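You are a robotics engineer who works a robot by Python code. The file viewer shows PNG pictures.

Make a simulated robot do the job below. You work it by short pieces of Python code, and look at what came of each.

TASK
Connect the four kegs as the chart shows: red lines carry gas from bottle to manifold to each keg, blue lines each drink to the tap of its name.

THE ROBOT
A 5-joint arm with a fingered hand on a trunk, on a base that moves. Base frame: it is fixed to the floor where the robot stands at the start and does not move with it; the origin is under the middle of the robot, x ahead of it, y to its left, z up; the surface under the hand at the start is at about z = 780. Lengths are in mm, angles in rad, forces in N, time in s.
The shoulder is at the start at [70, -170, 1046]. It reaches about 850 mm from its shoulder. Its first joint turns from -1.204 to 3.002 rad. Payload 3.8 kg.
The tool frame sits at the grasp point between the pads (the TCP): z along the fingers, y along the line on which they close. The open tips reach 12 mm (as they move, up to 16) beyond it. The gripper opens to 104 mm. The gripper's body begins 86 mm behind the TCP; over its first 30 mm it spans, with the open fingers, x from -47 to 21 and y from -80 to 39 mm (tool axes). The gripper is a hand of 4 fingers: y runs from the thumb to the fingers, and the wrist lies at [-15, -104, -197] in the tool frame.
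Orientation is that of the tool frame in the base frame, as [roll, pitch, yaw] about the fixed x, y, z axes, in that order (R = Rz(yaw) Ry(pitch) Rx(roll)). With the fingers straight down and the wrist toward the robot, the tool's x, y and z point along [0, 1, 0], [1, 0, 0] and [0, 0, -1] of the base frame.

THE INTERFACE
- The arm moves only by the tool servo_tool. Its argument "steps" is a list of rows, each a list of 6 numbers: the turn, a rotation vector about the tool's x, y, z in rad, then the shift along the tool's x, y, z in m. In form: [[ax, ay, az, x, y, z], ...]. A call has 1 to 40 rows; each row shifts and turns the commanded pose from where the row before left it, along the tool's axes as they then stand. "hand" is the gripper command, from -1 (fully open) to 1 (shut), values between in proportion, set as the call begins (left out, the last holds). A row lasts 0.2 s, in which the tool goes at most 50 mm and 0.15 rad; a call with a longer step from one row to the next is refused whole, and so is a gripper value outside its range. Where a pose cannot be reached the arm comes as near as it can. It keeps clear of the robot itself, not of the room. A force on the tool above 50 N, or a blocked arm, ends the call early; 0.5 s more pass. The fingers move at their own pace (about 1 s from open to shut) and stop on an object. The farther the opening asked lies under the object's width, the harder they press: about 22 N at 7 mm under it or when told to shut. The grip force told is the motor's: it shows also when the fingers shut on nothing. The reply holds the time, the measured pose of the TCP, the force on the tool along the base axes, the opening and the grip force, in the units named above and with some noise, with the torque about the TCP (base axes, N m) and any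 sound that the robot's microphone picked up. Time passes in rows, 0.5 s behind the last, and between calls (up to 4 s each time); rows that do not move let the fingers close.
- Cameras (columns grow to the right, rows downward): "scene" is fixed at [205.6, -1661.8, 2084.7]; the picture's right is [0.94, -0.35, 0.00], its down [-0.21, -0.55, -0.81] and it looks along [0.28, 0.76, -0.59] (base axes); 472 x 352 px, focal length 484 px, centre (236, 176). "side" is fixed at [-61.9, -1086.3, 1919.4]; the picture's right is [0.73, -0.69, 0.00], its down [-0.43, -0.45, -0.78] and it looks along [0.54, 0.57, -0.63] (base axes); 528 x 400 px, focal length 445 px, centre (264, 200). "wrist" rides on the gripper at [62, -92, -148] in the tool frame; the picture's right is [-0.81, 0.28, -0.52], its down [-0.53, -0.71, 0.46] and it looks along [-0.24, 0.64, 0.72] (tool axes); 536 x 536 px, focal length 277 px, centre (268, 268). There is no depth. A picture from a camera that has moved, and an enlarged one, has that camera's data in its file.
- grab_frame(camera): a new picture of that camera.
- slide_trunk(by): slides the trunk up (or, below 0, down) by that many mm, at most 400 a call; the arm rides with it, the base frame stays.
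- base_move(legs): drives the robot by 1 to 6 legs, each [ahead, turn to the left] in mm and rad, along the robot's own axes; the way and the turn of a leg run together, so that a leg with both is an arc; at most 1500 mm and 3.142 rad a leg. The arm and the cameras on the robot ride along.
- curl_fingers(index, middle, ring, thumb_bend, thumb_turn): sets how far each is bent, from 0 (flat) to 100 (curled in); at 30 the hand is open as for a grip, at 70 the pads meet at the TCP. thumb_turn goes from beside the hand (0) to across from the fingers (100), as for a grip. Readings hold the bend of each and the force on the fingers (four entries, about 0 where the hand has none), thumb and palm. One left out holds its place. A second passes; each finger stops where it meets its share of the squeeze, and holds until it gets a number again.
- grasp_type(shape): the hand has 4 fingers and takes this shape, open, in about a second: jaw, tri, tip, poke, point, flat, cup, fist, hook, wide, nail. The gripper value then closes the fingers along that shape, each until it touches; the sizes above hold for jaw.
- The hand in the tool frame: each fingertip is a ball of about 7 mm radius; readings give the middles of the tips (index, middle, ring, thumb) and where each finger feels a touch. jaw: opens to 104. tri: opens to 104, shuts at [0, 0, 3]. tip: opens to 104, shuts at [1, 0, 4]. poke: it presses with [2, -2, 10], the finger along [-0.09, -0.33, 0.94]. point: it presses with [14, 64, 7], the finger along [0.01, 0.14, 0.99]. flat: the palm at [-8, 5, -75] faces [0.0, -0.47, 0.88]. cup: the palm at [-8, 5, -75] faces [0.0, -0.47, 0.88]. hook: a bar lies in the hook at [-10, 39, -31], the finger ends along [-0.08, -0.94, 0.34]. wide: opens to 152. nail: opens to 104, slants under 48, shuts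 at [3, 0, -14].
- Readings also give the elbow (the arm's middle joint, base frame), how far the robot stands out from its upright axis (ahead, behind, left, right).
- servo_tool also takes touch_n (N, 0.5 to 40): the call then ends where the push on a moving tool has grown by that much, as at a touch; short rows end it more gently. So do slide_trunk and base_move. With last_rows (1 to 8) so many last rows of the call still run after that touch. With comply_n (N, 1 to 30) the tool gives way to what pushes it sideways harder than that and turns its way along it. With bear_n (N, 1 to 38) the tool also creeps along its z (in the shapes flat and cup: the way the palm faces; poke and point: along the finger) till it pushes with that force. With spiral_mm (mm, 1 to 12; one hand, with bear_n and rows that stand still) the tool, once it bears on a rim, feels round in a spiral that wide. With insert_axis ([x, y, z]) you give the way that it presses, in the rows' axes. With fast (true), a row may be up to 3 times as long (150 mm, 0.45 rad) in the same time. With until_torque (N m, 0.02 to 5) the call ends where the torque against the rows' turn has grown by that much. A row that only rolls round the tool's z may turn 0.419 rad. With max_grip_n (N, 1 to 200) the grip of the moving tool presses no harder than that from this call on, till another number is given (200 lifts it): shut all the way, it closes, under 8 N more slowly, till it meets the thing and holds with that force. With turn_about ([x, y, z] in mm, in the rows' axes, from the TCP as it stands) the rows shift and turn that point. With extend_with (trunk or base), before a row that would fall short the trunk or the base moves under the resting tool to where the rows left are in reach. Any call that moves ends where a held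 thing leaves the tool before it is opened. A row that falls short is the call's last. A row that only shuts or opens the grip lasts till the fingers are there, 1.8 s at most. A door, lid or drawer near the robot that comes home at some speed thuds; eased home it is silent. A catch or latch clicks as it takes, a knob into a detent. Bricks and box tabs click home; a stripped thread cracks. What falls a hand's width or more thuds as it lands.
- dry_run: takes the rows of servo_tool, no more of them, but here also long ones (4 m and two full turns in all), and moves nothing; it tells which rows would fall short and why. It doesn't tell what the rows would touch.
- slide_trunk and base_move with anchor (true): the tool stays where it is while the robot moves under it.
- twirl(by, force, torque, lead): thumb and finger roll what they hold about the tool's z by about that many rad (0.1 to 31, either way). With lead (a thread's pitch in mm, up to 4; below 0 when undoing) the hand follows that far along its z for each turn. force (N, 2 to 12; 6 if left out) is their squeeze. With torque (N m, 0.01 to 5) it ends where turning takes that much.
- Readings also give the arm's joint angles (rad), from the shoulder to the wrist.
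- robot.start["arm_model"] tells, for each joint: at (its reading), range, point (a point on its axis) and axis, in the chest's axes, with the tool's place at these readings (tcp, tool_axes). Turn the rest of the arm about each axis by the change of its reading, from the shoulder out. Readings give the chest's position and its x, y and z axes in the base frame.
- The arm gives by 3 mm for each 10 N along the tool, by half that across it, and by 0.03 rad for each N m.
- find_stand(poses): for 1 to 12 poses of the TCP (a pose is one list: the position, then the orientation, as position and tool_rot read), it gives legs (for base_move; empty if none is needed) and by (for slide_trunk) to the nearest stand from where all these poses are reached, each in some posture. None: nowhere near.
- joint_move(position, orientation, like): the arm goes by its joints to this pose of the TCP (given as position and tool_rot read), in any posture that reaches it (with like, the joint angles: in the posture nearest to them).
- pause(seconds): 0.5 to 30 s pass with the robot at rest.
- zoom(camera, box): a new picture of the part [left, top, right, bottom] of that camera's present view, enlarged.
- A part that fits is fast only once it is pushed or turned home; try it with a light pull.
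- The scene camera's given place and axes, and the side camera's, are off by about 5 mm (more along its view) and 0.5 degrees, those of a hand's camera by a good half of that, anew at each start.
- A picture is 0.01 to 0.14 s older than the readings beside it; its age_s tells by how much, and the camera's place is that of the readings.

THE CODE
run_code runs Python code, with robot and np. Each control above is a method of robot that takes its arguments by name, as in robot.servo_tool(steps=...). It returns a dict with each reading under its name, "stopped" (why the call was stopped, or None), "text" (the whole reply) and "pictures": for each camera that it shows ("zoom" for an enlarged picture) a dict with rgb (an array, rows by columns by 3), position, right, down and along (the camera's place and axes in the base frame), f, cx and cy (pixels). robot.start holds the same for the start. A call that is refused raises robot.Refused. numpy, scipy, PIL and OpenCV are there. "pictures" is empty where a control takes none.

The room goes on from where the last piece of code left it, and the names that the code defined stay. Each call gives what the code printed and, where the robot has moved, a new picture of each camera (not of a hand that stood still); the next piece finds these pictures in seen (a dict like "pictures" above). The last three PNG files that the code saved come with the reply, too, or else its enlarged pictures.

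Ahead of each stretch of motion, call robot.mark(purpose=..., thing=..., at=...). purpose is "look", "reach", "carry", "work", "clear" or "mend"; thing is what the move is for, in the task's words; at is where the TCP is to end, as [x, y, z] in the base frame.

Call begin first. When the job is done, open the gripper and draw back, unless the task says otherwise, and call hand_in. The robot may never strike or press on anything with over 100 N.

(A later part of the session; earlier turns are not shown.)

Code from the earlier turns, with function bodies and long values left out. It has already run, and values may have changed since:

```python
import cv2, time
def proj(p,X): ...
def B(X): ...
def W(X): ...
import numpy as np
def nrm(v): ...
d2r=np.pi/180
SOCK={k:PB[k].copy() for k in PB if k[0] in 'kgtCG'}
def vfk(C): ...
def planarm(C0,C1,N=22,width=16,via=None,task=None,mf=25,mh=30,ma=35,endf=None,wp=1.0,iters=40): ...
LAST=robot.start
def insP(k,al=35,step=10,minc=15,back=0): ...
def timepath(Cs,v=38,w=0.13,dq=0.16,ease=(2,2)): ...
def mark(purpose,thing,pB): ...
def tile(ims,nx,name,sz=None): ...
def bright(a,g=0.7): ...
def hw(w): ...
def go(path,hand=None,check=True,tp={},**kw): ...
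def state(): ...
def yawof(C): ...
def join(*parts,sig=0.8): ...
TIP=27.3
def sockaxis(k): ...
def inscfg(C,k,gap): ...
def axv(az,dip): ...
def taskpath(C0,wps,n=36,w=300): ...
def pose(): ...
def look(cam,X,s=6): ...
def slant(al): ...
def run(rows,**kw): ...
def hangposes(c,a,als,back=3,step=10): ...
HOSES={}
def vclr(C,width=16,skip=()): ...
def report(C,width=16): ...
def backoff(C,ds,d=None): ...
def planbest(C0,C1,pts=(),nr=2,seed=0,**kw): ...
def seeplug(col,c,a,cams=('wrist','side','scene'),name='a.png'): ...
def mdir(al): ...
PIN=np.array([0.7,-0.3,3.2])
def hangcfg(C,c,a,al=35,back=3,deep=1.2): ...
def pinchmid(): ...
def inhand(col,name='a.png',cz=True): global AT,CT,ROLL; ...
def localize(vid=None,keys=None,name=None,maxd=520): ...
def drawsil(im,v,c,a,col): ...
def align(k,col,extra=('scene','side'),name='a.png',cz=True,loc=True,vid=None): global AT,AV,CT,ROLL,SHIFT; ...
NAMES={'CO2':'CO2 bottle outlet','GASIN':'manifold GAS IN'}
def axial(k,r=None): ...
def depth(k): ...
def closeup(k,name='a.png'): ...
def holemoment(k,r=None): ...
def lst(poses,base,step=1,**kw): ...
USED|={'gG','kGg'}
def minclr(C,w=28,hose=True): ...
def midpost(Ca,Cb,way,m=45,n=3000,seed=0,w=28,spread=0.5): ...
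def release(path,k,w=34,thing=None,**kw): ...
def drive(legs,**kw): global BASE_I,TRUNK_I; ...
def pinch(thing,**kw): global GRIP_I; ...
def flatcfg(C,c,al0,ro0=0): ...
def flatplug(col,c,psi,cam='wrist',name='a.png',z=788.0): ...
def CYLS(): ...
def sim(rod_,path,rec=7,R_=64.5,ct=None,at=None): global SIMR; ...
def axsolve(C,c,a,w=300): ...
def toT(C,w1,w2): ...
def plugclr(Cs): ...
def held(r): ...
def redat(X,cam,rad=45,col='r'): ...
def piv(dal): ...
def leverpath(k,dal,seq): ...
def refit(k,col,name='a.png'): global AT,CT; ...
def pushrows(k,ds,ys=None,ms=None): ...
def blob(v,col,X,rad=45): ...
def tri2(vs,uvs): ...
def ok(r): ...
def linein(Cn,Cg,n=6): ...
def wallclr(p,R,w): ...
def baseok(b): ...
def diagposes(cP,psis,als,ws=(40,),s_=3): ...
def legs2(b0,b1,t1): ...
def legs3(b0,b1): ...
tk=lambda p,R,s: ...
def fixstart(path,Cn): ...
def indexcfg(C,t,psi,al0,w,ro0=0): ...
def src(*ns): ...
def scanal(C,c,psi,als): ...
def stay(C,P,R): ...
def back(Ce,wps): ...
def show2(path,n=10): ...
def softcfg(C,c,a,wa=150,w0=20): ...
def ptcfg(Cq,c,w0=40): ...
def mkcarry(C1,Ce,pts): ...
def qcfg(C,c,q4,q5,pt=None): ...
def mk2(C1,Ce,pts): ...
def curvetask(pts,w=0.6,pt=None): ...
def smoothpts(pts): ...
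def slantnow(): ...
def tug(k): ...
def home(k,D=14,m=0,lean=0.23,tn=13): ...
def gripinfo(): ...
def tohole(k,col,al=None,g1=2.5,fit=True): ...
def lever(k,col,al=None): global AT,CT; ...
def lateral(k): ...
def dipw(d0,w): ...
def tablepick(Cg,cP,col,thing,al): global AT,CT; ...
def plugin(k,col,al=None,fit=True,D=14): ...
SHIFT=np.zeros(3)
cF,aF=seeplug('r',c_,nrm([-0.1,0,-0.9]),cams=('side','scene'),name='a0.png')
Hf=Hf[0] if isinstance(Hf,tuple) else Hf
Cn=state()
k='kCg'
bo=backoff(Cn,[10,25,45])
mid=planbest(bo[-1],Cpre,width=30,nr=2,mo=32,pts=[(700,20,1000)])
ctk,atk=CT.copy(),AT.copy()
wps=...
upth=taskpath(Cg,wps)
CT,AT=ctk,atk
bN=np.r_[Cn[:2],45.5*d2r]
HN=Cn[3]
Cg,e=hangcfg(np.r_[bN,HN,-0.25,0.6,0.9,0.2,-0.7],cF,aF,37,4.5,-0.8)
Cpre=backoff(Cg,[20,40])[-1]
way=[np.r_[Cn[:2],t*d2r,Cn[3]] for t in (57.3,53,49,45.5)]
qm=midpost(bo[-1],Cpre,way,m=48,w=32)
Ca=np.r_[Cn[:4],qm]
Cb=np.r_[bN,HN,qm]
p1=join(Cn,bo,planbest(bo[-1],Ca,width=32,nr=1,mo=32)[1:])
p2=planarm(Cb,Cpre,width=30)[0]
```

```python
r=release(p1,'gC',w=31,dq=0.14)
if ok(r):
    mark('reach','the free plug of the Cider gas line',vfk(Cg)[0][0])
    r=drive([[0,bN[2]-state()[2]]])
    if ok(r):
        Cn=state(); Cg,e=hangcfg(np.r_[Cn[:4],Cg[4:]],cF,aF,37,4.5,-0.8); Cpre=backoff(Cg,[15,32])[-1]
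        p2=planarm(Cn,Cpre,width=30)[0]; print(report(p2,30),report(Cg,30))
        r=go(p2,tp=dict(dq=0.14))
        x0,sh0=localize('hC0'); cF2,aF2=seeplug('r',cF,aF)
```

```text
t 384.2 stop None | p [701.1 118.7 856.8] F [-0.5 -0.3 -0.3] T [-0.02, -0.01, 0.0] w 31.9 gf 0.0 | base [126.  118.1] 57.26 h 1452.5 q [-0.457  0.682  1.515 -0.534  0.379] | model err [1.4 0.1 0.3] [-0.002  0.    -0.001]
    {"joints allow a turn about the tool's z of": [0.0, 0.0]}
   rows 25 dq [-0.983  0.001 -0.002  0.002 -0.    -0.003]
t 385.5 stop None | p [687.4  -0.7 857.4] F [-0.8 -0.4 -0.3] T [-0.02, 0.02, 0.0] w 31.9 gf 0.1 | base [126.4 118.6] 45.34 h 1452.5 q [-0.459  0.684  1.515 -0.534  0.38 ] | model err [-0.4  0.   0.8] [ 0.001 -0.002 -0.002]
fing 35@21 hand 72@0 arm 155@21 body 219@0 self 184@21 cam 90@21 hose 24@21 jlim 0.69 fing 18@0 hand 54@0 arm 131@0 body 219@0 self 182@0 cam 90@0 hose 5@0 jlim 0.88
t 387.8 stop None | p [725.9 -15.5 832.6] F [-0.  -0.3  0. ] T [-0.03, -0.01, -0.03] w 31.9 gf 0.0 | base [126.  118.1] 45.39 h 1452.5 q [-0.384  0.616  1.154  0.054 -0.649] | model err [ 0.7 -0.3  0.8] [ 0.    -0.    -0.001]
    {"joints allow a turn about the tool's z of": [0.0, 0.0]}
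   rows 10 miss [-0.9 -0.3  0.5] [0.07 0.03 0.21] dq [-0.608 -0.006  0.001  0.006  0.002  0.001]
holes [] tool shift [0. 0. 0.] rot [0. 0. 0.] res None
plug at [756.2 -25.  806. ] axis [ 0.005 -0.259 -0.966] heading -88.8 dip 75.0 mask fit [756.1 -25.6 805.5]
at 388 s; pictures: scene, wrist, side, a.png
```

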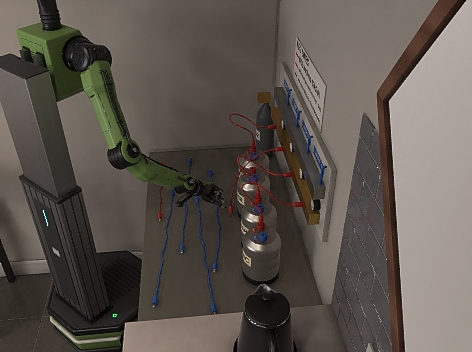

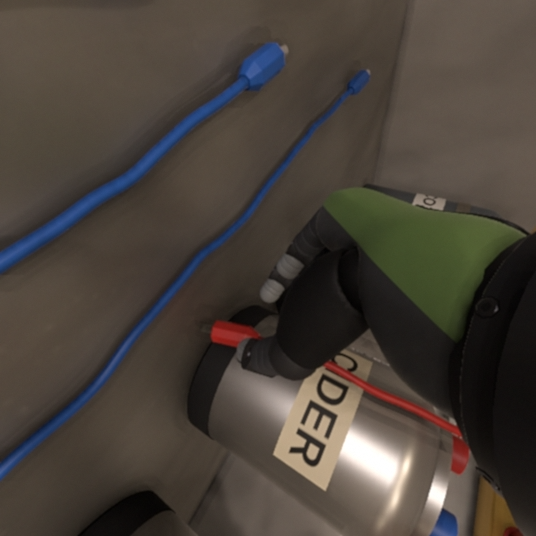

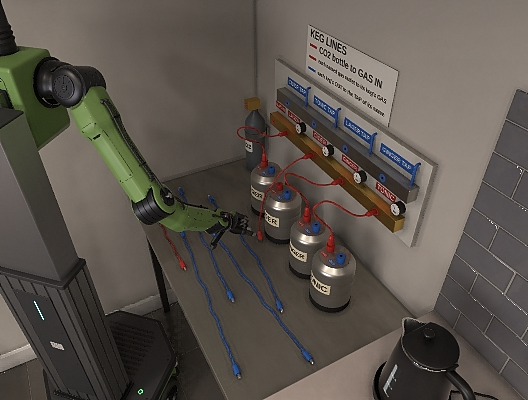

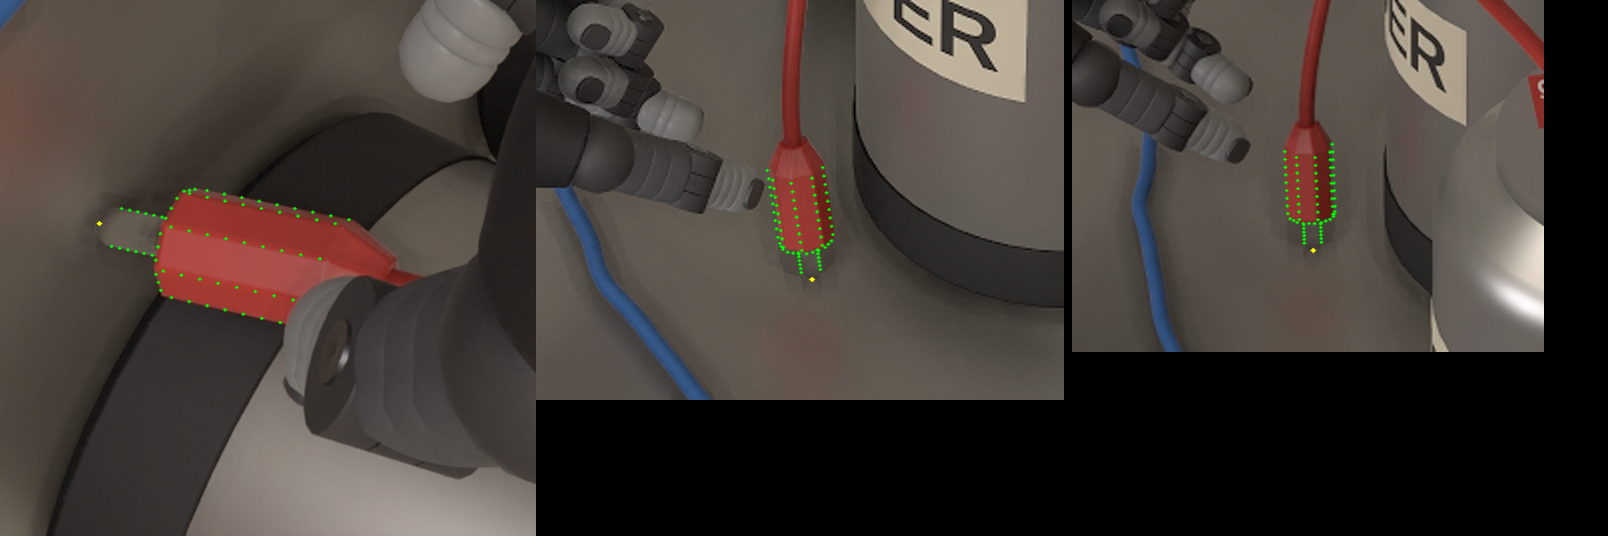

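```python
cF=(2*cF2+cF)/3; aF=nrm(aF+aF2); HOSES.pop('R2',None)
Cn=state(); Cg,e=hangcfg(np.r_[Cn[:4],Cg[4:]],cF,aF,37,4.5,-1.3); pin=linein(Cn,Cg); print(report(pin,30))
r=go(pin,tp=dict(v=14,w=0.07),hand=hw(26))
p,R=pose(); print((R.T@(cF-p)).round(1))
if ok(r):
    r=pinch(''); CT,AT=PIN+4.5*slant(37),slant(37); inhand('r',name='a0.png'); ct=gripinfo(); off=(PIN-ct)@mdir(slantnow())
    if held(r) and -2.5<off<5:
        CT=(CT+ct)/2; Cn=state()
        wps=[(cF+[-8,2,70],nrm([0.05,-0.15,-1])),(np.array([748,-14,960.]),axv(0,92)),(np.array([780,-8,1031.]),axv(0,96)),(np.array([820,-3,1055.]),axv(0,94)),(SOCK[k]+[0,0,TIP+20],axv(0,90))]
        upth=taskpath(Cn,wps); print(report(upth,12),plugclr(upth[4:]))
        if minclr(upth,12).min()>12:
            mark('carry','the Cider gas line\'s free plug to the Cider keg\'s GAS post',vfk(upth[-1])[0][0])
            r=go(upth,tp=dict(v=34,dq=0.14))
            if held(r): ps=align(k,'r',vid='kCg0')
```

```text
fing 17@7 hand 53@7 arm 130@7 body 220@0 self 182@7 cam 90@7 hose 214@7 jlim 0.77
t 389.3 stop None | p [752.  -21.8 812.1] F [-0.4 -0.5 -0.2] T [0.01, -0.02, 0.01] w 23.4 gf 0.1 | base [126.  118.1] 45.39 h 1452.5 q [-0.239  0.574  0.909  0.176 -0.709] | model err [ 0.6  0.7 -0.3] [ 0.001 -0.001  0.   ]
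    {"joints allow a turn about the tool's z of": [0.0, 0.0]}
   rows 5 miss [-0.5  1.  -1.1] [0.09 0.01 0.06] dq [-0.597 -0.002 -0.     0.002 -0.     0.001]
[ 2.6 -1.   7.2]
t 391.2 stop None | p [751.8 -21.7 812.4] F [0.3 0.3 0.9] T [0.02, -0.04, 0.01] w 10.2 gf 22.2 | base [126. 118.] 45.39 h 1452.5 q [-0.241  0.576  0.913  0.175 -0.707] | model err [-0.1  0.9 -1. ] [-0.    -0.    -0.001]
    {'mean force': [-0.23, 0.17, 0.27], 'touch': [[1.6, 8.0, 3.9], None, None, [-0.8, -6.3, 2.6]], "joints allow a turn about the tool's z of": [0.0, 0.0]}
in hand [ 4.  -0.2  6.2] slant 34.9 yaw -2.8 roll 2 score 0.95 pinch mid 0.3
[3.5 0.6 7.5] pinch beyond axis -1.9 back 4.7
ik err 0.0 max joint step 0.07
fing 19@0 hand 53@0 arm 130@0 body 219@0 self 182@0 cam 90@0 hose 8@31 jlim 0.46 (np.float64(14.0), np.float64(136.0))
t 394.1 stop None | p [ 843.1   -2.9 1047.4] F [ 0.   0.  -0.3] T [-0.04, -0.02, 0.02] w 10.2 gf 22.0 | base [126.2 118.1] 45.39 h 1452.5 q [-0.525  1.21   1.196  0.581 -0.019] | model err [-1.2 -1.6  0.7] [-0.003  0.    -0.   ]
    {'touch': [[0.9, 7.9, 4.3], None, None, [0.0, -6.8, 2.5]], "joints allow a turn about the tool's z of": [0.0, 0.0]}
   rows 12 miss [-1.7 -0.2  1.6] [-0.14  0.26  0.07] dq [ 0.147 -0.002  0.004  0.006 -0.004  0.006]
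holes ['tT', 'kCg', 'kCo'] tool shift [ 0.6 -2.7  0.8] rot [-0.0051 -0.0028  0.002 ] res 1.2
hole: wrist [ 0.4 -0.4 -0.1] 1.17 | wrist only tip [ 0.9 -0.9 21. ] score 0.91 | depth by 25 points: -0.2 profile 3 5 5 7 10 12 13 10 6 4 3 3 3
in hand [4.1 0.5 7.8] slant 36.6 yaw -1.5 mid 0.2 | tip - hole [ 0.8 -1.1 21.1] axis [ 0.018  0.029 -0.999]
at 395 s; pictures: scene, wrist, side, a0.png, a.png
```

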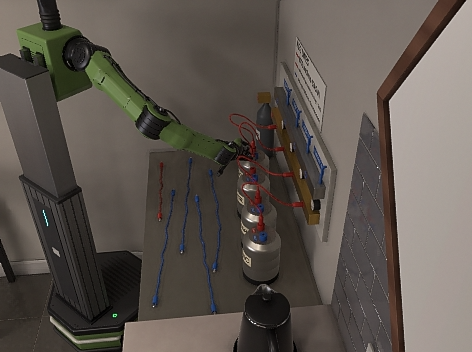

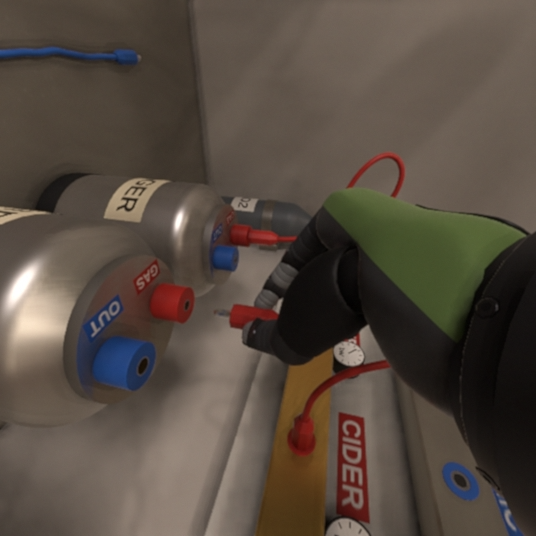

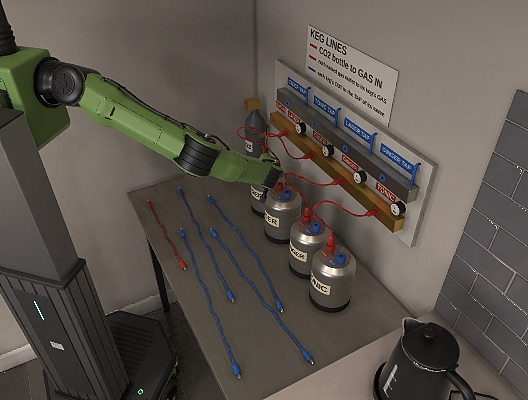

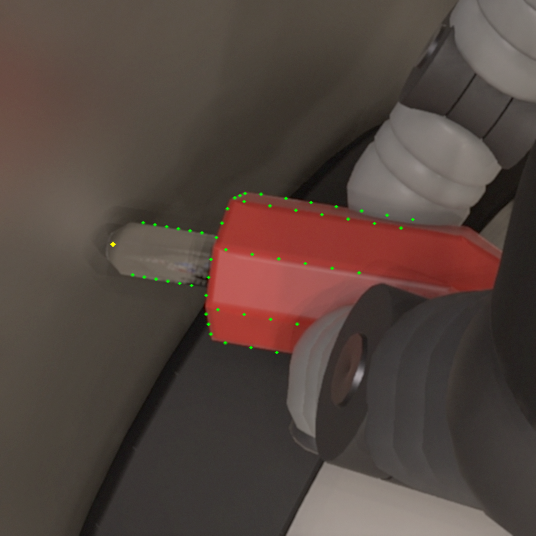

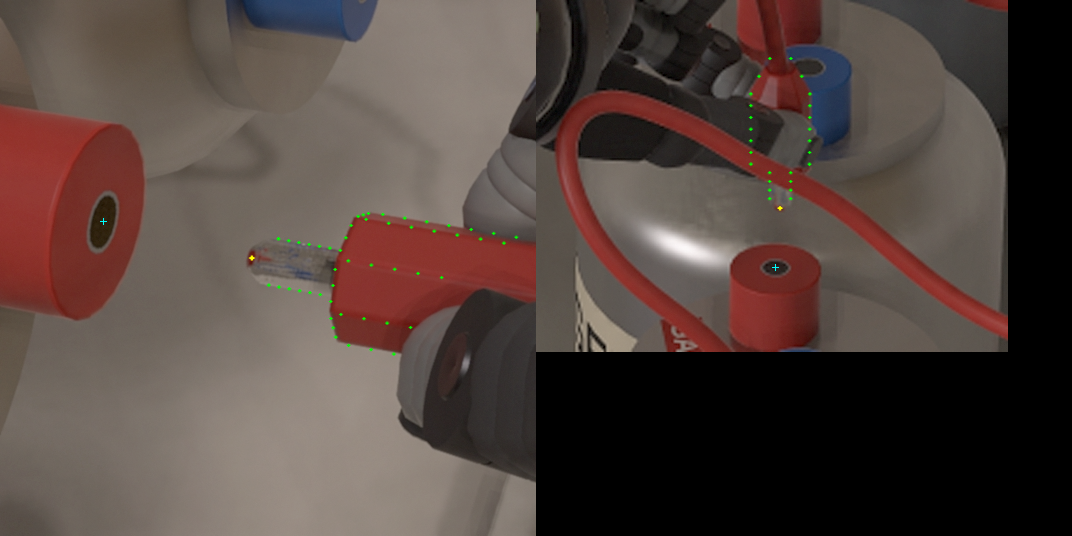

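```python
r=plugin(k,'r',None,fit=False,D=16)
```

```text
fing 47@4 hand 95@4 arm 165@0 body 220@0 self 250@4 cam 90@0 hose 18@0 jlim 0.63
t 396.0 stop None | p [ 844.4    0.5 1028.7] F [-0.2 -0.6  0.1] T [0.06, 0.01, -0.01] w 10.2 gf 21.8 | base [126.1 118. ] 45.39 h 1452.5 q [-0.511  1.162  1.262  0.401 -0.017] | model err [0.4 0.3 1.5] [-0.002 -0.001 -0.001]
    {'touch': [[0.9, 8.8, 4.7], None, None, [1.7, -6.8, 2.7]], "joints allow a turn about the tool's z of": [0.0, 0.0]}
in hand [4.  0.6 8.2] slant 37.6 yaw -0.3 score 0.83 tip - hole [1.6 0.5 1.8] axis [ 0.022  0.024 -0.999]
t 399.5 stop None | p [ 842.5    1.2 1020.1] F [-1.1  1.1  3.7] T [0.02, -0.01, -0.02] w 9.4 gf 22.3 | base [124.8 118.9] 45.39 h 1453.4 q [-0.51   1.147  1.319  0.26   0.01 ] | model err [ 0.4 -0.   1.1] [ 0.001 -0.001 -0.   ]
    {'touch': [[0.8, 9.3, 4.3], None, None, [-1.0, -7.0, 2.1]], "joints allow a turn about the tool's z of": [0.0, 0.0]}
in hand [2.4 0.7 7.3] slant 40.2 yaw -1.9 score 0.93 tip - hole [ 1.5 -1.  -5.4] axis [ 0.045 -0.028 -0.999]
depth 5.4 push 3.7 side(y) 1.1 side(m) -1.1 | moment about m -18 about y -25
m shift 0.9
t 401.4 stop stopped in row 7: the force on the tool changed by as much as was asked; the commanded pose now lies on the row's line, as far along as the tool got | p [ 844.     2.1 1016.8] F [-5.  -2.5  9.4] T [-0.01, 0.0, -0.02] w 9.6 gf 21.8 | base [121.8 117.3] 45.36 h 1453.6 q [-0.478  1.11   1.323  0.206  0.005] | model err [2.  1.3 3. ] [ 0.003 -0.004  0.   ]
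    {'touch': [[0.4, 7.6, 4.5], None, None, [-1.1, -7.1, 2.3]], "joints allow a turn about the tool's z of": [0.0, 0.0], 'stopped in row 7': "the force on the tool changed by as much as was asked; the commanded pose now lies on the row's line, as far along as the tool got"}
heard None depth 10.2 push 9.4 side(y) -2.4 side(m) -5.0 | moment about m 63 about y -129
at 401 s; pictures: scene, wrist, side, a1.png, a2.png, a.png
```

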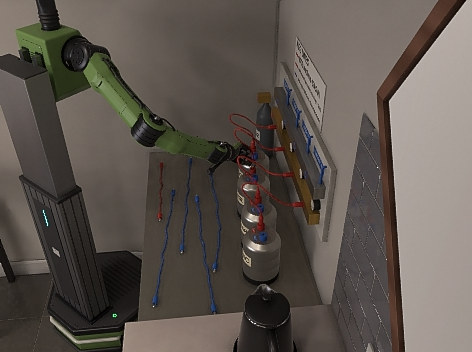

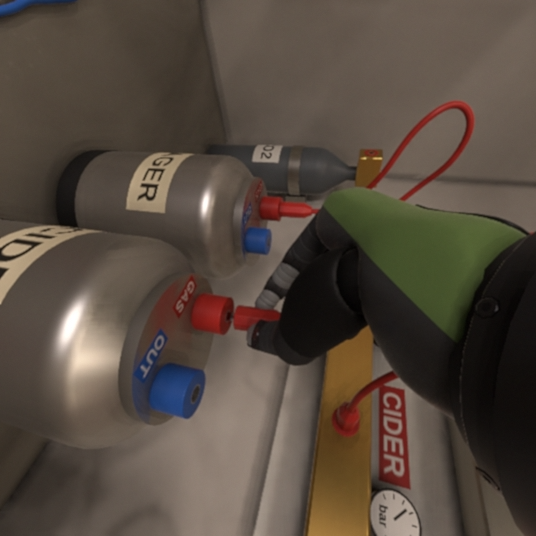

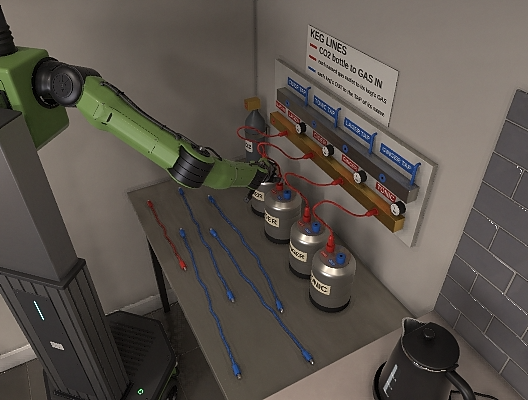

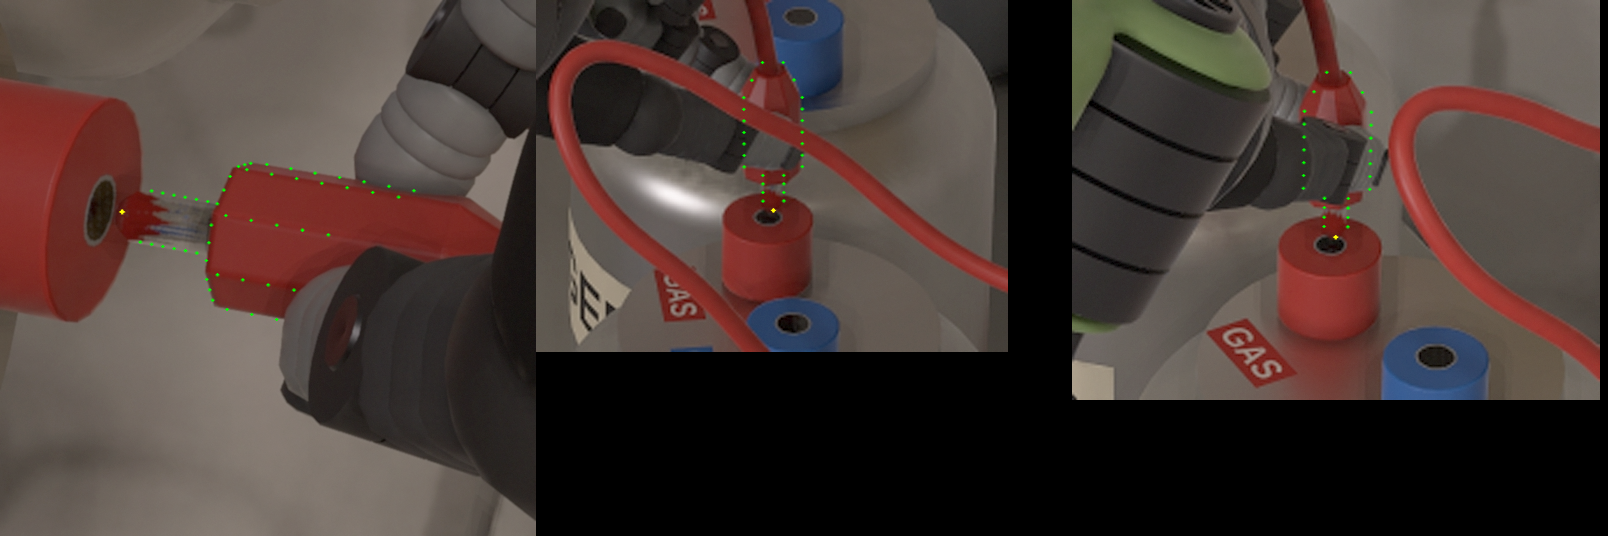

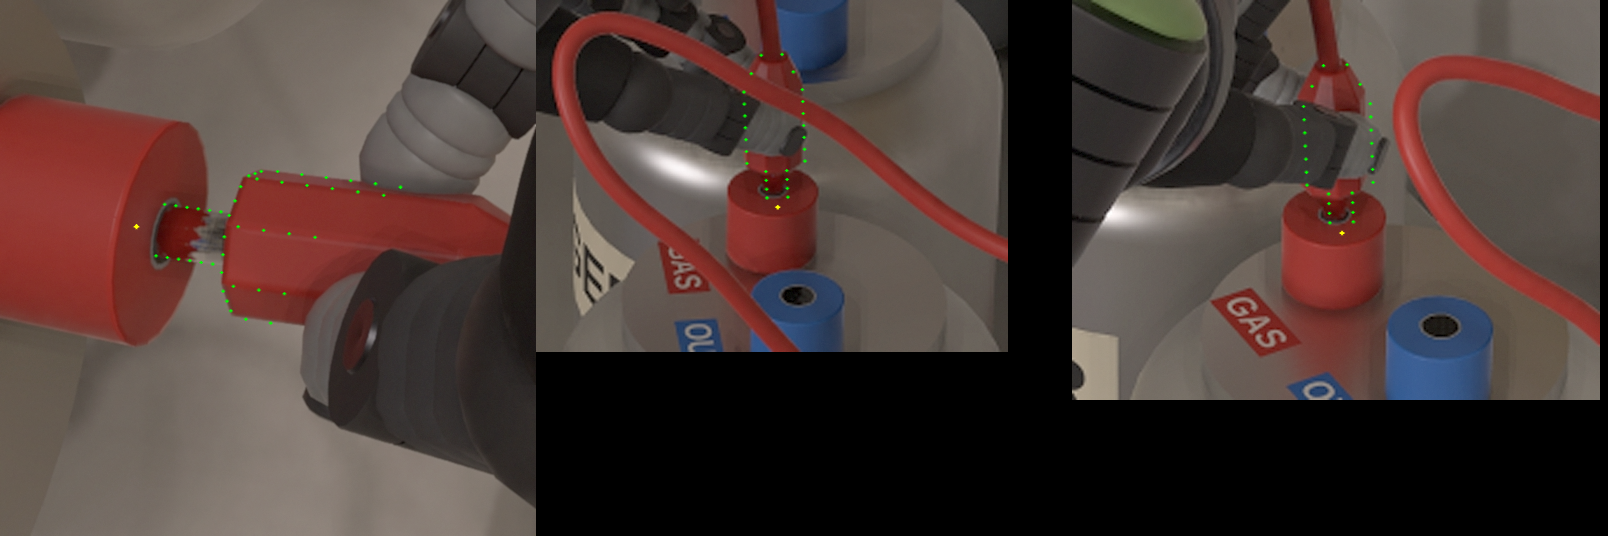

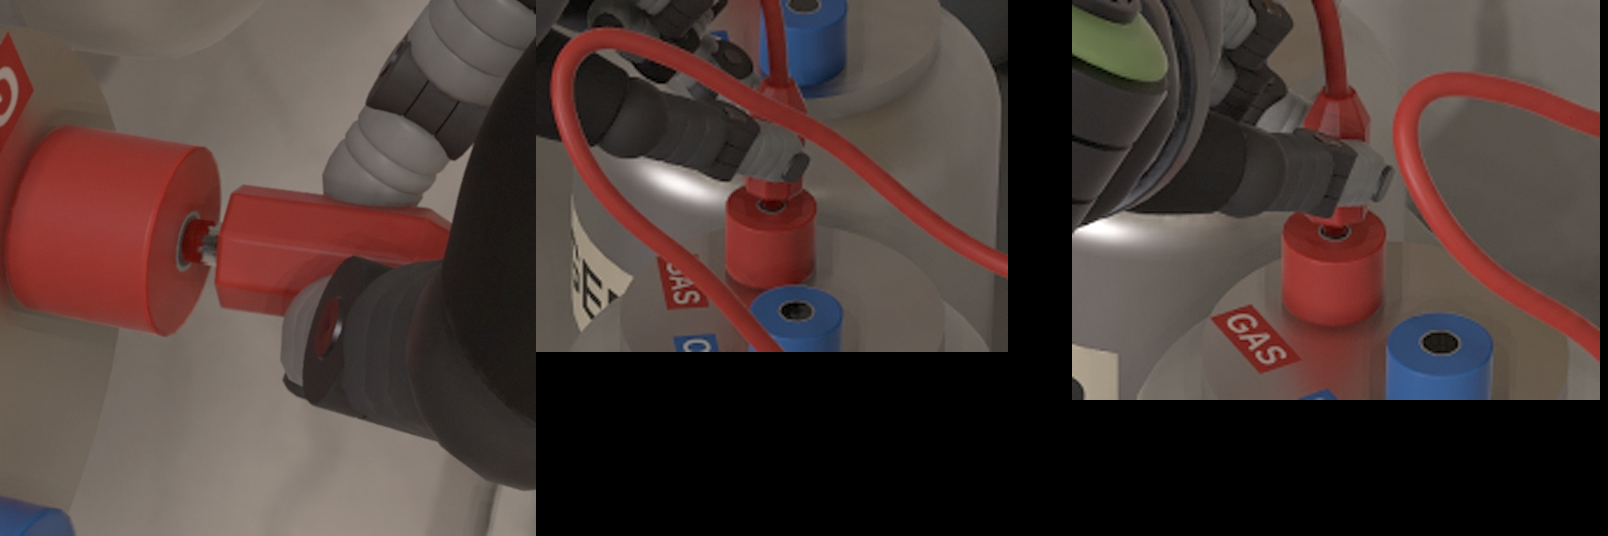

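```python
def moments(k):
    r=LAST; F=B(r.get('mean force',r['ft_force'])); T=B(r['ft_torque'])*1000; p,R=pose()
    M=T+np.cross(p+SHIFT-(SOCK[k]+4.5*sockaxis(k)),F); m=np.cross(sockaxis(k),R[:,1]); return M@m,M@R[:,1]
def homemore(k,D=8,ly=0.25,lm=0.2,tn=11,c=0.6):
    Mm,My=moments(k); dm=float(np.clip(c*My/23,-4,4)); dy=float(np.clip(-c*Mm/23,-3,3)); print('dm %.1f dy %.1f'%(dm,dy))
    ds=np.r_[0.2,0.6,np.arange(1.9,D+0.1,1.4)]; f=np.minimum(1,np.arange(1,len(ds)+1)/2.5)
    r=run(pushrows(k,ds,dy*f-ly*ds,dm*f-lm*ds),touch_n=tn); print('heard',r.get('heard'),'depth %.1f'%depth(k),holemoment(k))
    if r.get('heard')=='snap': tug(k); USED.add(k)
    closeup(k); return r
r=homemore(k,9,0.3,0.3,12)
```

```text
dm -3.4 dy -1.6
t 403.6 stop stopped in row 8: the force on the tool changed by as much as was asked; the commanded pose now lies on the row's line, as far along as the tool got | p [ 842.1    1.7 1013.1] F [-2.7 -0.4  7. ] T [0.04, -0.01, 0.0] w 9.0 gf 21.9 | base [122.9 118.6] 45.38 h 1452.8 q [-0.483  1.11   1.312  0.237 -0.009] | model err [0.9 0.1 0.9] [ 0.002  0.    -0.001]
    {'touch': [[-0.4, 7.9, 4.1], None, None, [-4.2, -7.1, 1.7]], "joints allow a turn about the tool's z of": [0.0, 0.0], 'stopped in row 8': "the force on the tool changed by as much as was asked; the commanded pose now lies on the row's line, as far along as the tool got"}
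heard None depth 11.8 push 7.0 side(y) -0.3 side(m) -2.7 | moment about m 48 about y -46
at 404 s; pictures: scene, wrist, side, a.png
```

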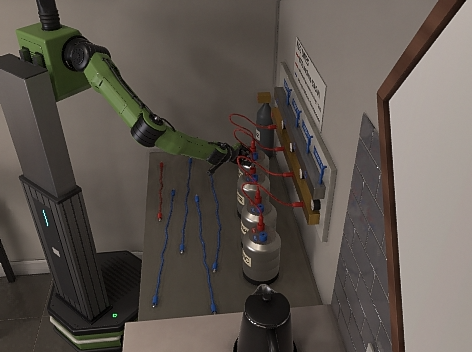

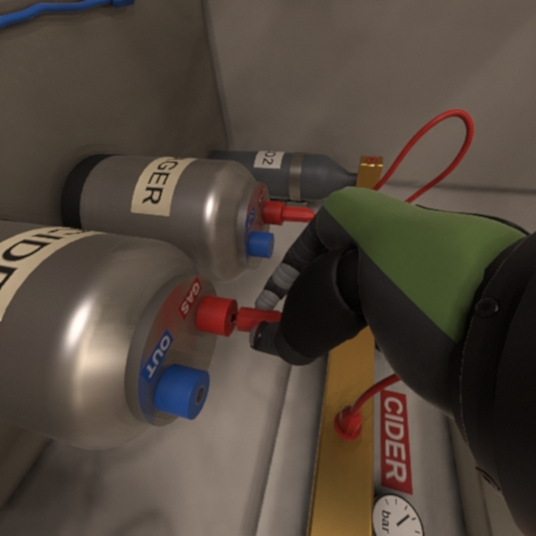

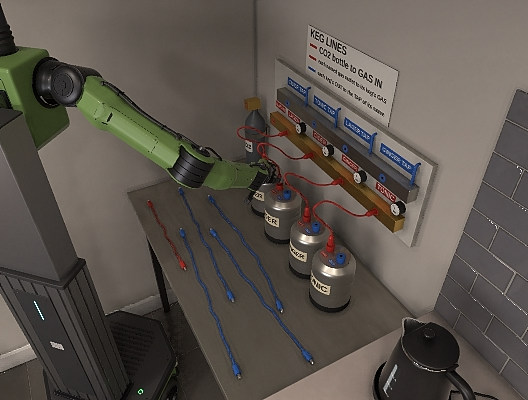

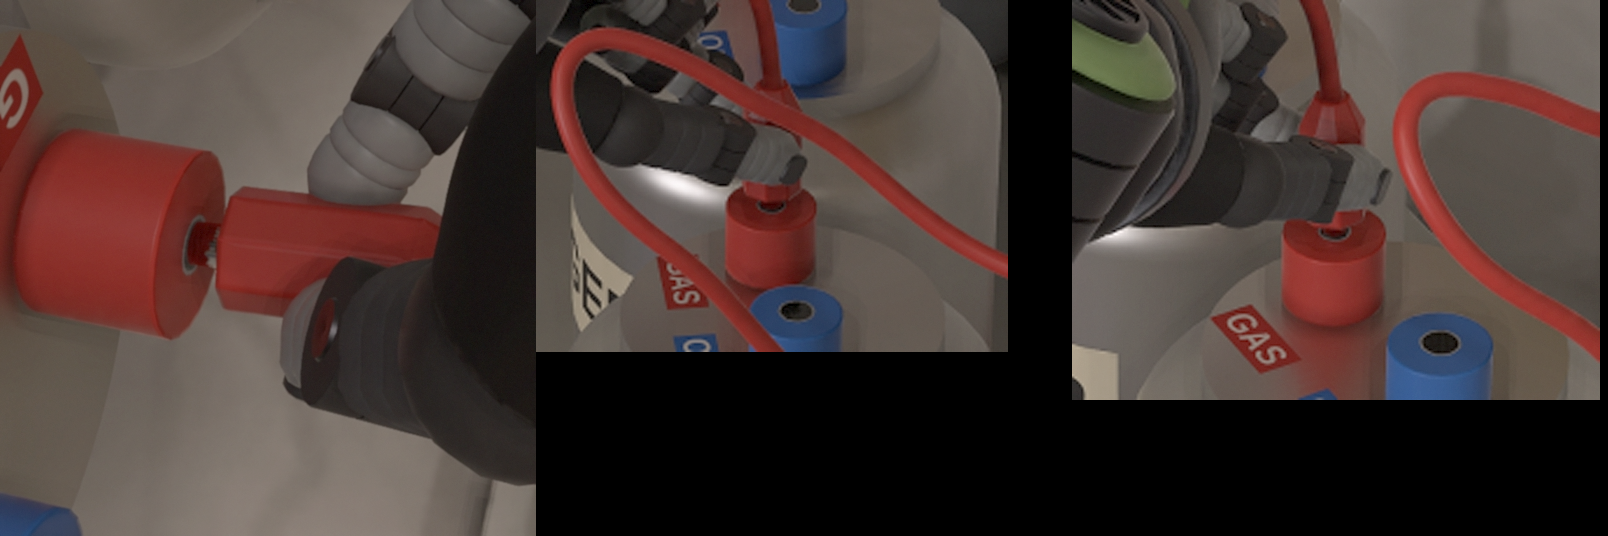

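```python
ds=np.array([0,0.3,1.5,2.9,4.3,5.7,7.1,8.5,9.9]); f=np.minimum(1,np.arange(1,10)/2.)
r=run(pushrows(k,ds,-2.8*f-0.4*ds,-1.5*f-0.35*ds),touch_n=13); print('heard',r.get('heard'),'depth %.1f'%depth(k),holemoment(k))
if r.get('heard')=='snap': tug(k); USED.add(k)
closeup(k)
```

```text
t 406.0 stop stopped in row 9: the force on the tool changed by as much as was asked; the commanded pose now lies on the row's line, as far along as the tool got | p [ 840.9   -0.4 1010.8] F [-0.3  1.7  4.1] T [0.09, 0.01, 0.02] w 8.6 gf 21.7 | base [124.2 118.8] 45.36 h 1454.3 q [-0.482  1.101  1.297  0.265 -0.023] | model err [ 0.5 -0.7 -0.2] [-0.001 -0.003 -0.001]
    {'touch': [[0.3, 9.5, 3.7], None, None, [-4.1, -7.1, 1.6]], "joints allow a turn about the tool's z of": [0.0, 0.0], 'stopped in row 9': "the force on the tool changed by as much as was asked; the commanded pose now lies on the row's line, as far along as the tool got"}
heard None depth 14.4 push 4.1 side(y) 1.8 side(m) -0.3 | moment about m 38 about y 46
at 406 s; pictures: scene, wrist, side, a.png
```

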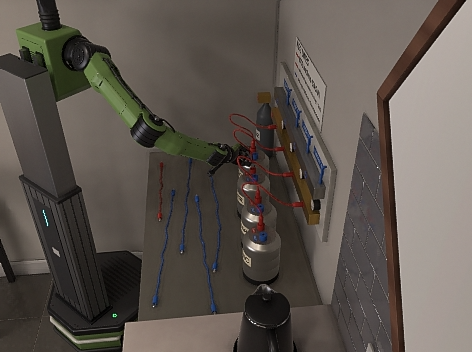

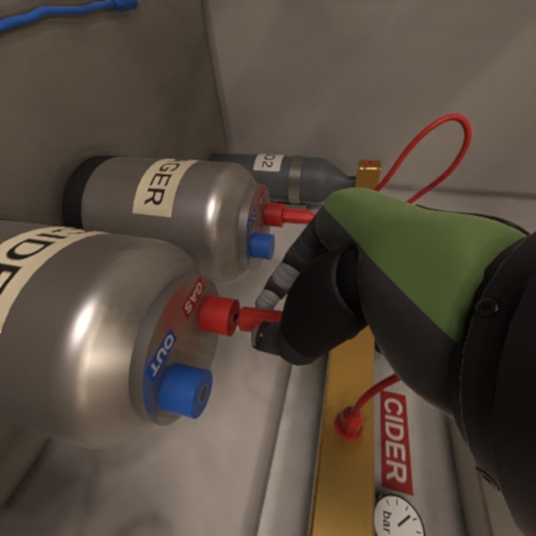

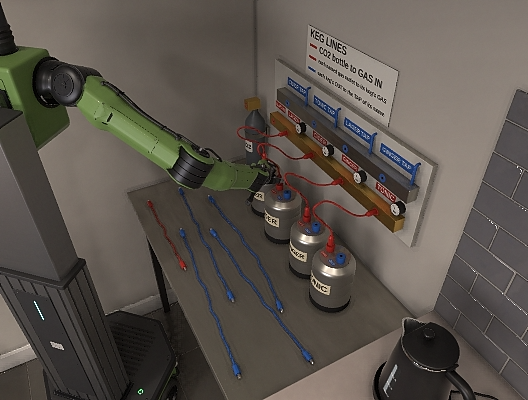

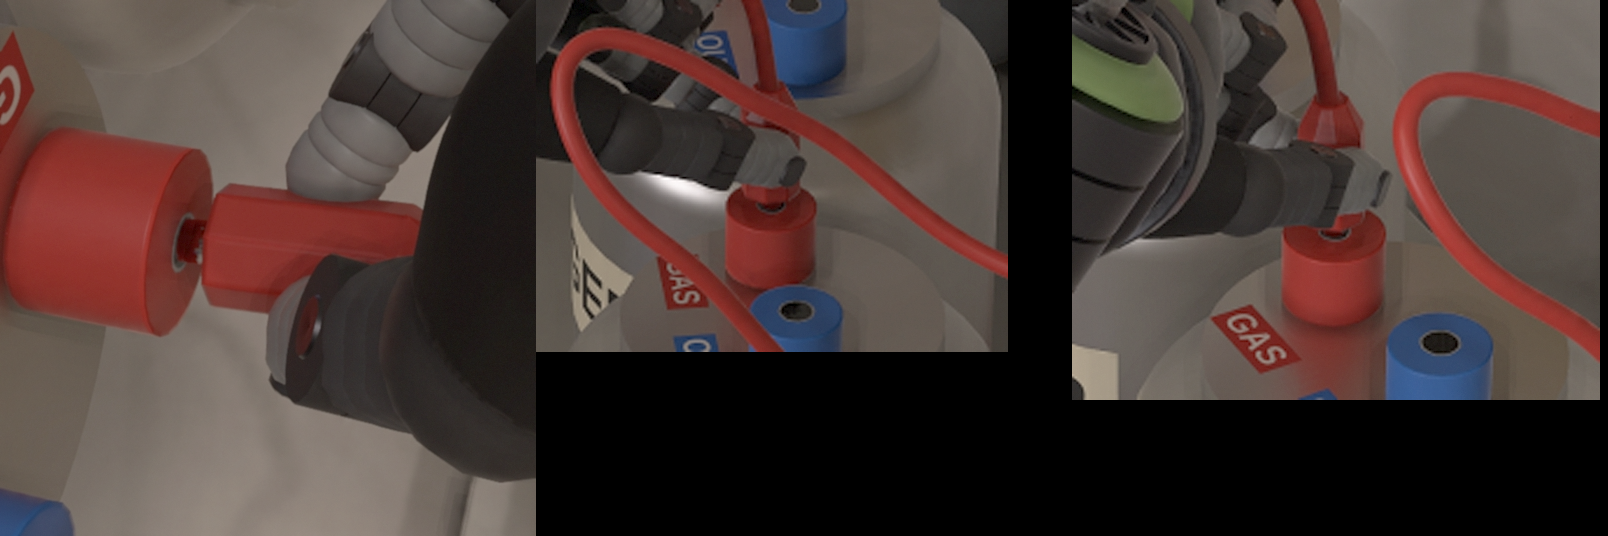

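```python
def homeloop(k,n=5,step=3.5,fmax=23,ly=0.3,lm=0.1):
    for i in range(n):
        Mm,My=moments(k); dm=float(np.clip(0.45*My/22,-2,2)); dy=float(np.clip(-0.6*Mm/22,-2.2,2.2)); f=np.array([0.5,1.])
        st=step if -axial(k)<15 else 2.2
        r=run(pushrows(k,f*st,f*(dy-ly*st),f*(dm-lm*st))); print('   dy %.1f dm %.1f heard'%(dy,dm),r.get('heard'),'depth %.1f'%depth(k),holemoment(k))
        if r.get('heard')=='snap': tug(k); USED.add(k); break
        if -axial(k)>fmax or r['stopped'] or r['grip_width']<5: break
    closeup(k); return r
r=homeloop(k,4)
```

```text
t 406.8 stop None | p [ 842.6    2.  1011.3] F [-3.9  2.2 12.1] T [0.09, -0.12, 0.03] w 8.6 gf 22.5 | base [122.3 118.6] 45.39 h 1451.1 q [-0.475  1.098  1.297  0.251 -0.016] | model err [1.8 1.8 3.3] [ 0.001 -0.002 -0.001]
    {'touch': [[0.2, 8.6, 3.6], None, None, [-4.9, -5.9, 2.1]], "joints allow a turn about the tool's z of": [0.0, 0.0]}
   dy -1.0 dm 0.9 heard None depth 14.1 push 12.1 side(y) 2.5 side(m) -3.9 | moment about m 46 about y -147
t 407.5 stop None | p [ 840.9   -0.2 1008.7] F [-0.9  3.9 15.2] T [0.17, -0.06, -0.01] w 8.6 gf 22.3 | base [122.2 119.1] 45.4 h 1450.7 q [-0.478  1.096  1.292  0.265 -0.021] | model err [ 2.1 -0.5  2.4] [-0.001 -0.003 -0.   ]
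    {'touch': [[-0.4, 8.7, 3.3], None, None, [-6.2, -5.5, 1.1]], "joints allow a turn about the tool's z of": [0.0, 0.0]}
   dy -1.3 dm -2.0 heard None depth 15.8 push 15.2 side(y) 4.3 side(m) -0.9 | moment about m 55 about y 39
t 408.3 stop None | p [ 840.     0.  1007.2] F [-2.   4.2 19.9] T [0.13, -0.09, 0.04] w 8.6 gf 22.0 | base [122.4 122. ] 45.4 h 1451.0 q [-0.473  1.091  1.286  0.267 -0.021] | model err [ 0.3 -2.4  1.4] [-0.001 -0.003 -0.002]
    {'touch': [[-0.3, 8.7, 3.7], None, None, [-7.0, -6.2, 2.7]], "joints allow a turn about the tool's z of": [0.0, 0.0]}
   dy -1.5 dm 0.8 heard None depth 16.8 push 19.9 side(y) 4.8 side(m) -2.0 | moment about m 0 about y -2
t 409.0 stop None | p [ 839.3   -1.1 1006.1] F [-2.9  4.4 19.7] T [0.2, -0.09, 0.04] w 8.6 gf 21.8 | base [121.5 120.5] 45.39 h 1453.9 q [-0.459  1.068  1.272  0.269 -0.047] | model err [ 0.6 -0.7  2.5] [ 0.    -0.005 -0.002]
    {'touch': [[0.1, 8.6, 3.2], None, None, [-7.6, -6.9, 0.8]], "joints allow a turn about the tool's z of": [0.0, 0.0]}
   dy -0.0 dm -0.0 heard None depth 20.6 push 19.7 side(y) 5.0 side(m) -2.9 | moment about m 58 about y 14
at 409 s; pictures: scene, wrist, side, a.png
```

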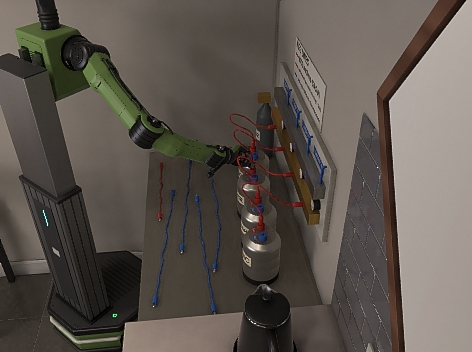

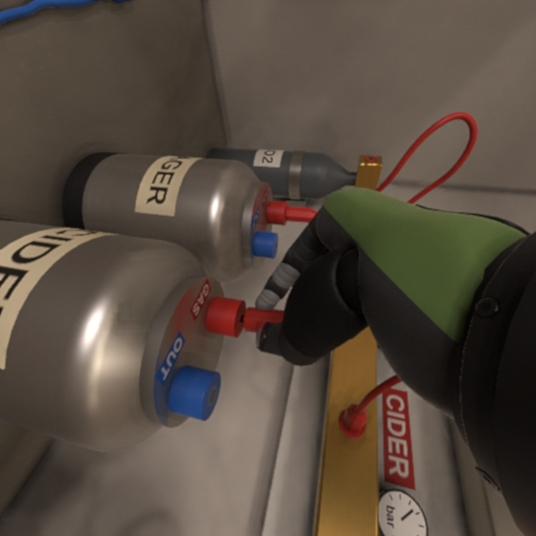

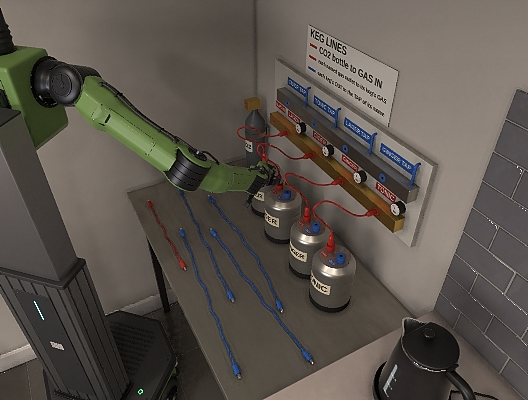

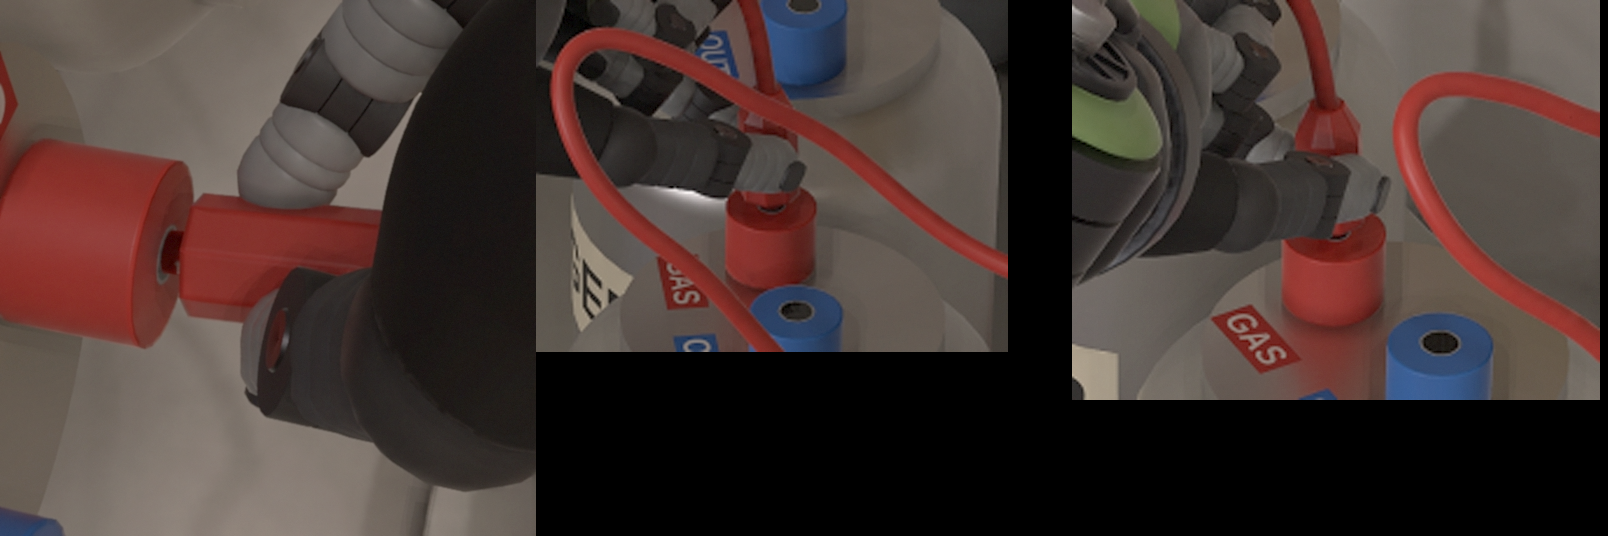

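```python
mark('mend','the plug in the '+NAMES[k],pose()[0]+[0,0,8])
ds=-np.array([3.,6.,9.]); r=run(pushrows(k,ds,np.array([1.,2.,3.]),np.array([0.,0.,0.]))); print(holemoment(k))
r=run([[0.]*6],hand=hw(22))
p,R=pose(); cS=SOCK[k]+[0,0,13.3+2.5]; CT=R.T@(cS-p-SHIFT); AT=R.T@np.array([0,0,-1.]); print(CT.round(1))
refit(k,'r'); print('beyond axis %.1f back %.1f y %.1f'%((PIN-CT)@mdir(slantnow()),(CT-PIN)@AT,CT[1]),pinchmid())
```

```text
t 410.1 stop None | p [ 840.3   -0.7 1008. ] F [-1.9  3.7  5.6] T [0.13, -0.04, 0.04] w 8.5 gf 21.9 | base [124.5 119.8] 45.39 h 1451.7 q [-0.483  1.101  1.283  0.291 -0.024] | model err [ 0.  -0.6 -0.2] [-0.001 -0.002  0.001]
    {'touch': [[0.9, 9.3, 3.9], None, None, [-6.6, -6.2, 1.1]], "joints allow a turn about the tool's z of": [0.0, 0.0]}
push 5.6 side(y) 3.9 side(m) -1.8 | moment about m 32 about y -17
t 412.6 stop None | p [ 842.    -1.  1008.3] F [ 0.4  0.  -0.4] T [0.02, 0.01, -0.01] w 22.7 gf 0.1 | base [126.8 119.5] 45.39 h 1452.1 q [-0.483  1.101  1.281  0.3   -0.021] | model err [-0.  -1.5 -0.6] [ 0.003 -0.003 -0.   ]
    {'mean force': [-1.03, -0.03, 0.18], "joints allow a turn about the tool's z of": [0.0, 0.0]}
[-1.6  2.3  5.4]
in hand [-3.2  2.3  6.9] slant 40.0 yaw -2.3 score 0.78 tip - hole [  3.6  -0.  -11.1] axis [ 0.053 -0.004 -0.999]
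beyond axis -5.3 back -0.7 y 2.3 0.9399999999999998
at 413 s; pictures: scene, wrist, side, a.png
```

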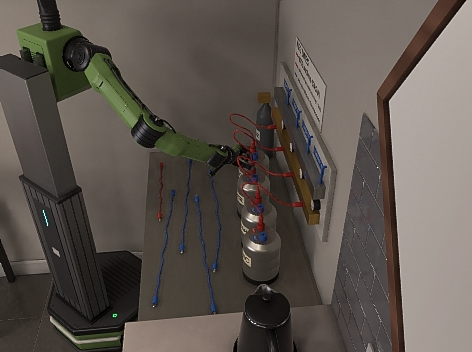

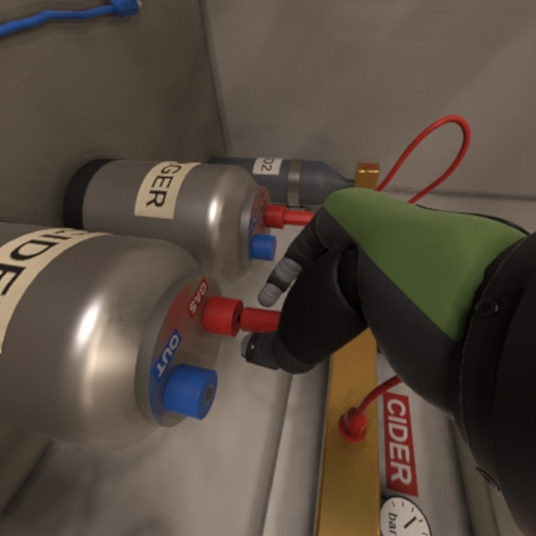

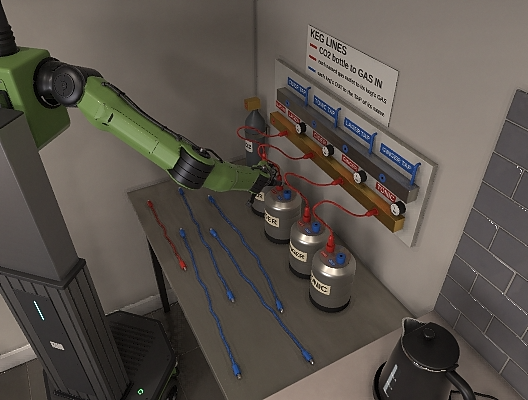

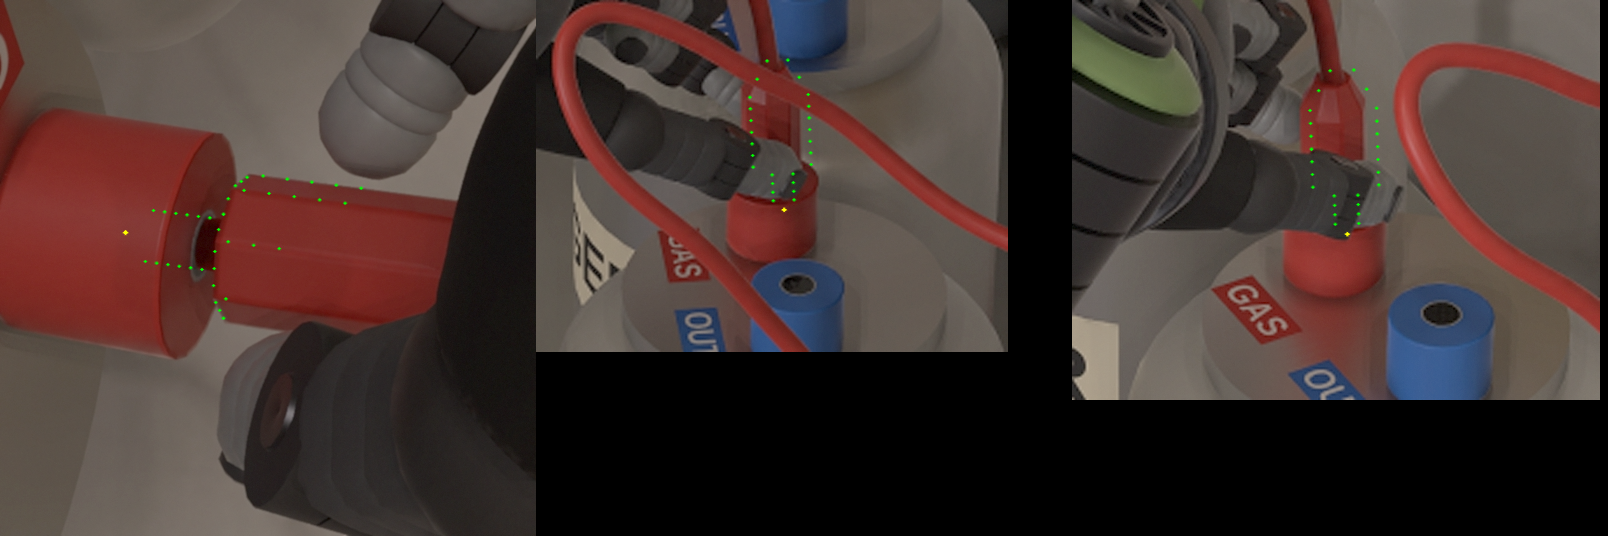

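```python
x0,sh0=localize('kCg1'); p,R=pose(); print('old shift',SHIFT.round(1))
for sh in (SHIFT,sh0): print((R.T@(SOCK[k]+[-0.5,0,15.8]-p-sh)).round(1))
ims=[]
for cm in ('scene','side'):
    v=look(cm,SOCK[k]+[0,0,18],18); im=bright(v['rgb'])
    for t in np.array(LAST['fingertips'])[[0,3]]:
        u,w=proj(v,p+sh0+R@t); cv2.circle(im,(int(u),int(w)),int(7*v['f']/np.linalg.norm(p-v['position'])),(0,255,255),1)
    drawsil(im,v,SOCK[k]+[0,0,15.8],np.array([0,0,-1.]),'r'); ims.append(im)
tile(ims,2,'a.png')
```

```text
holes [] tool shift [0. 0. 0.] rot [0. 0. 0.] res None
old shift [ 0.9 -3.1  0.7]
[-1.3  2.3  5. ]
[-2.5 -0.8  5.2]
at 413 s; pictures: a.png
```

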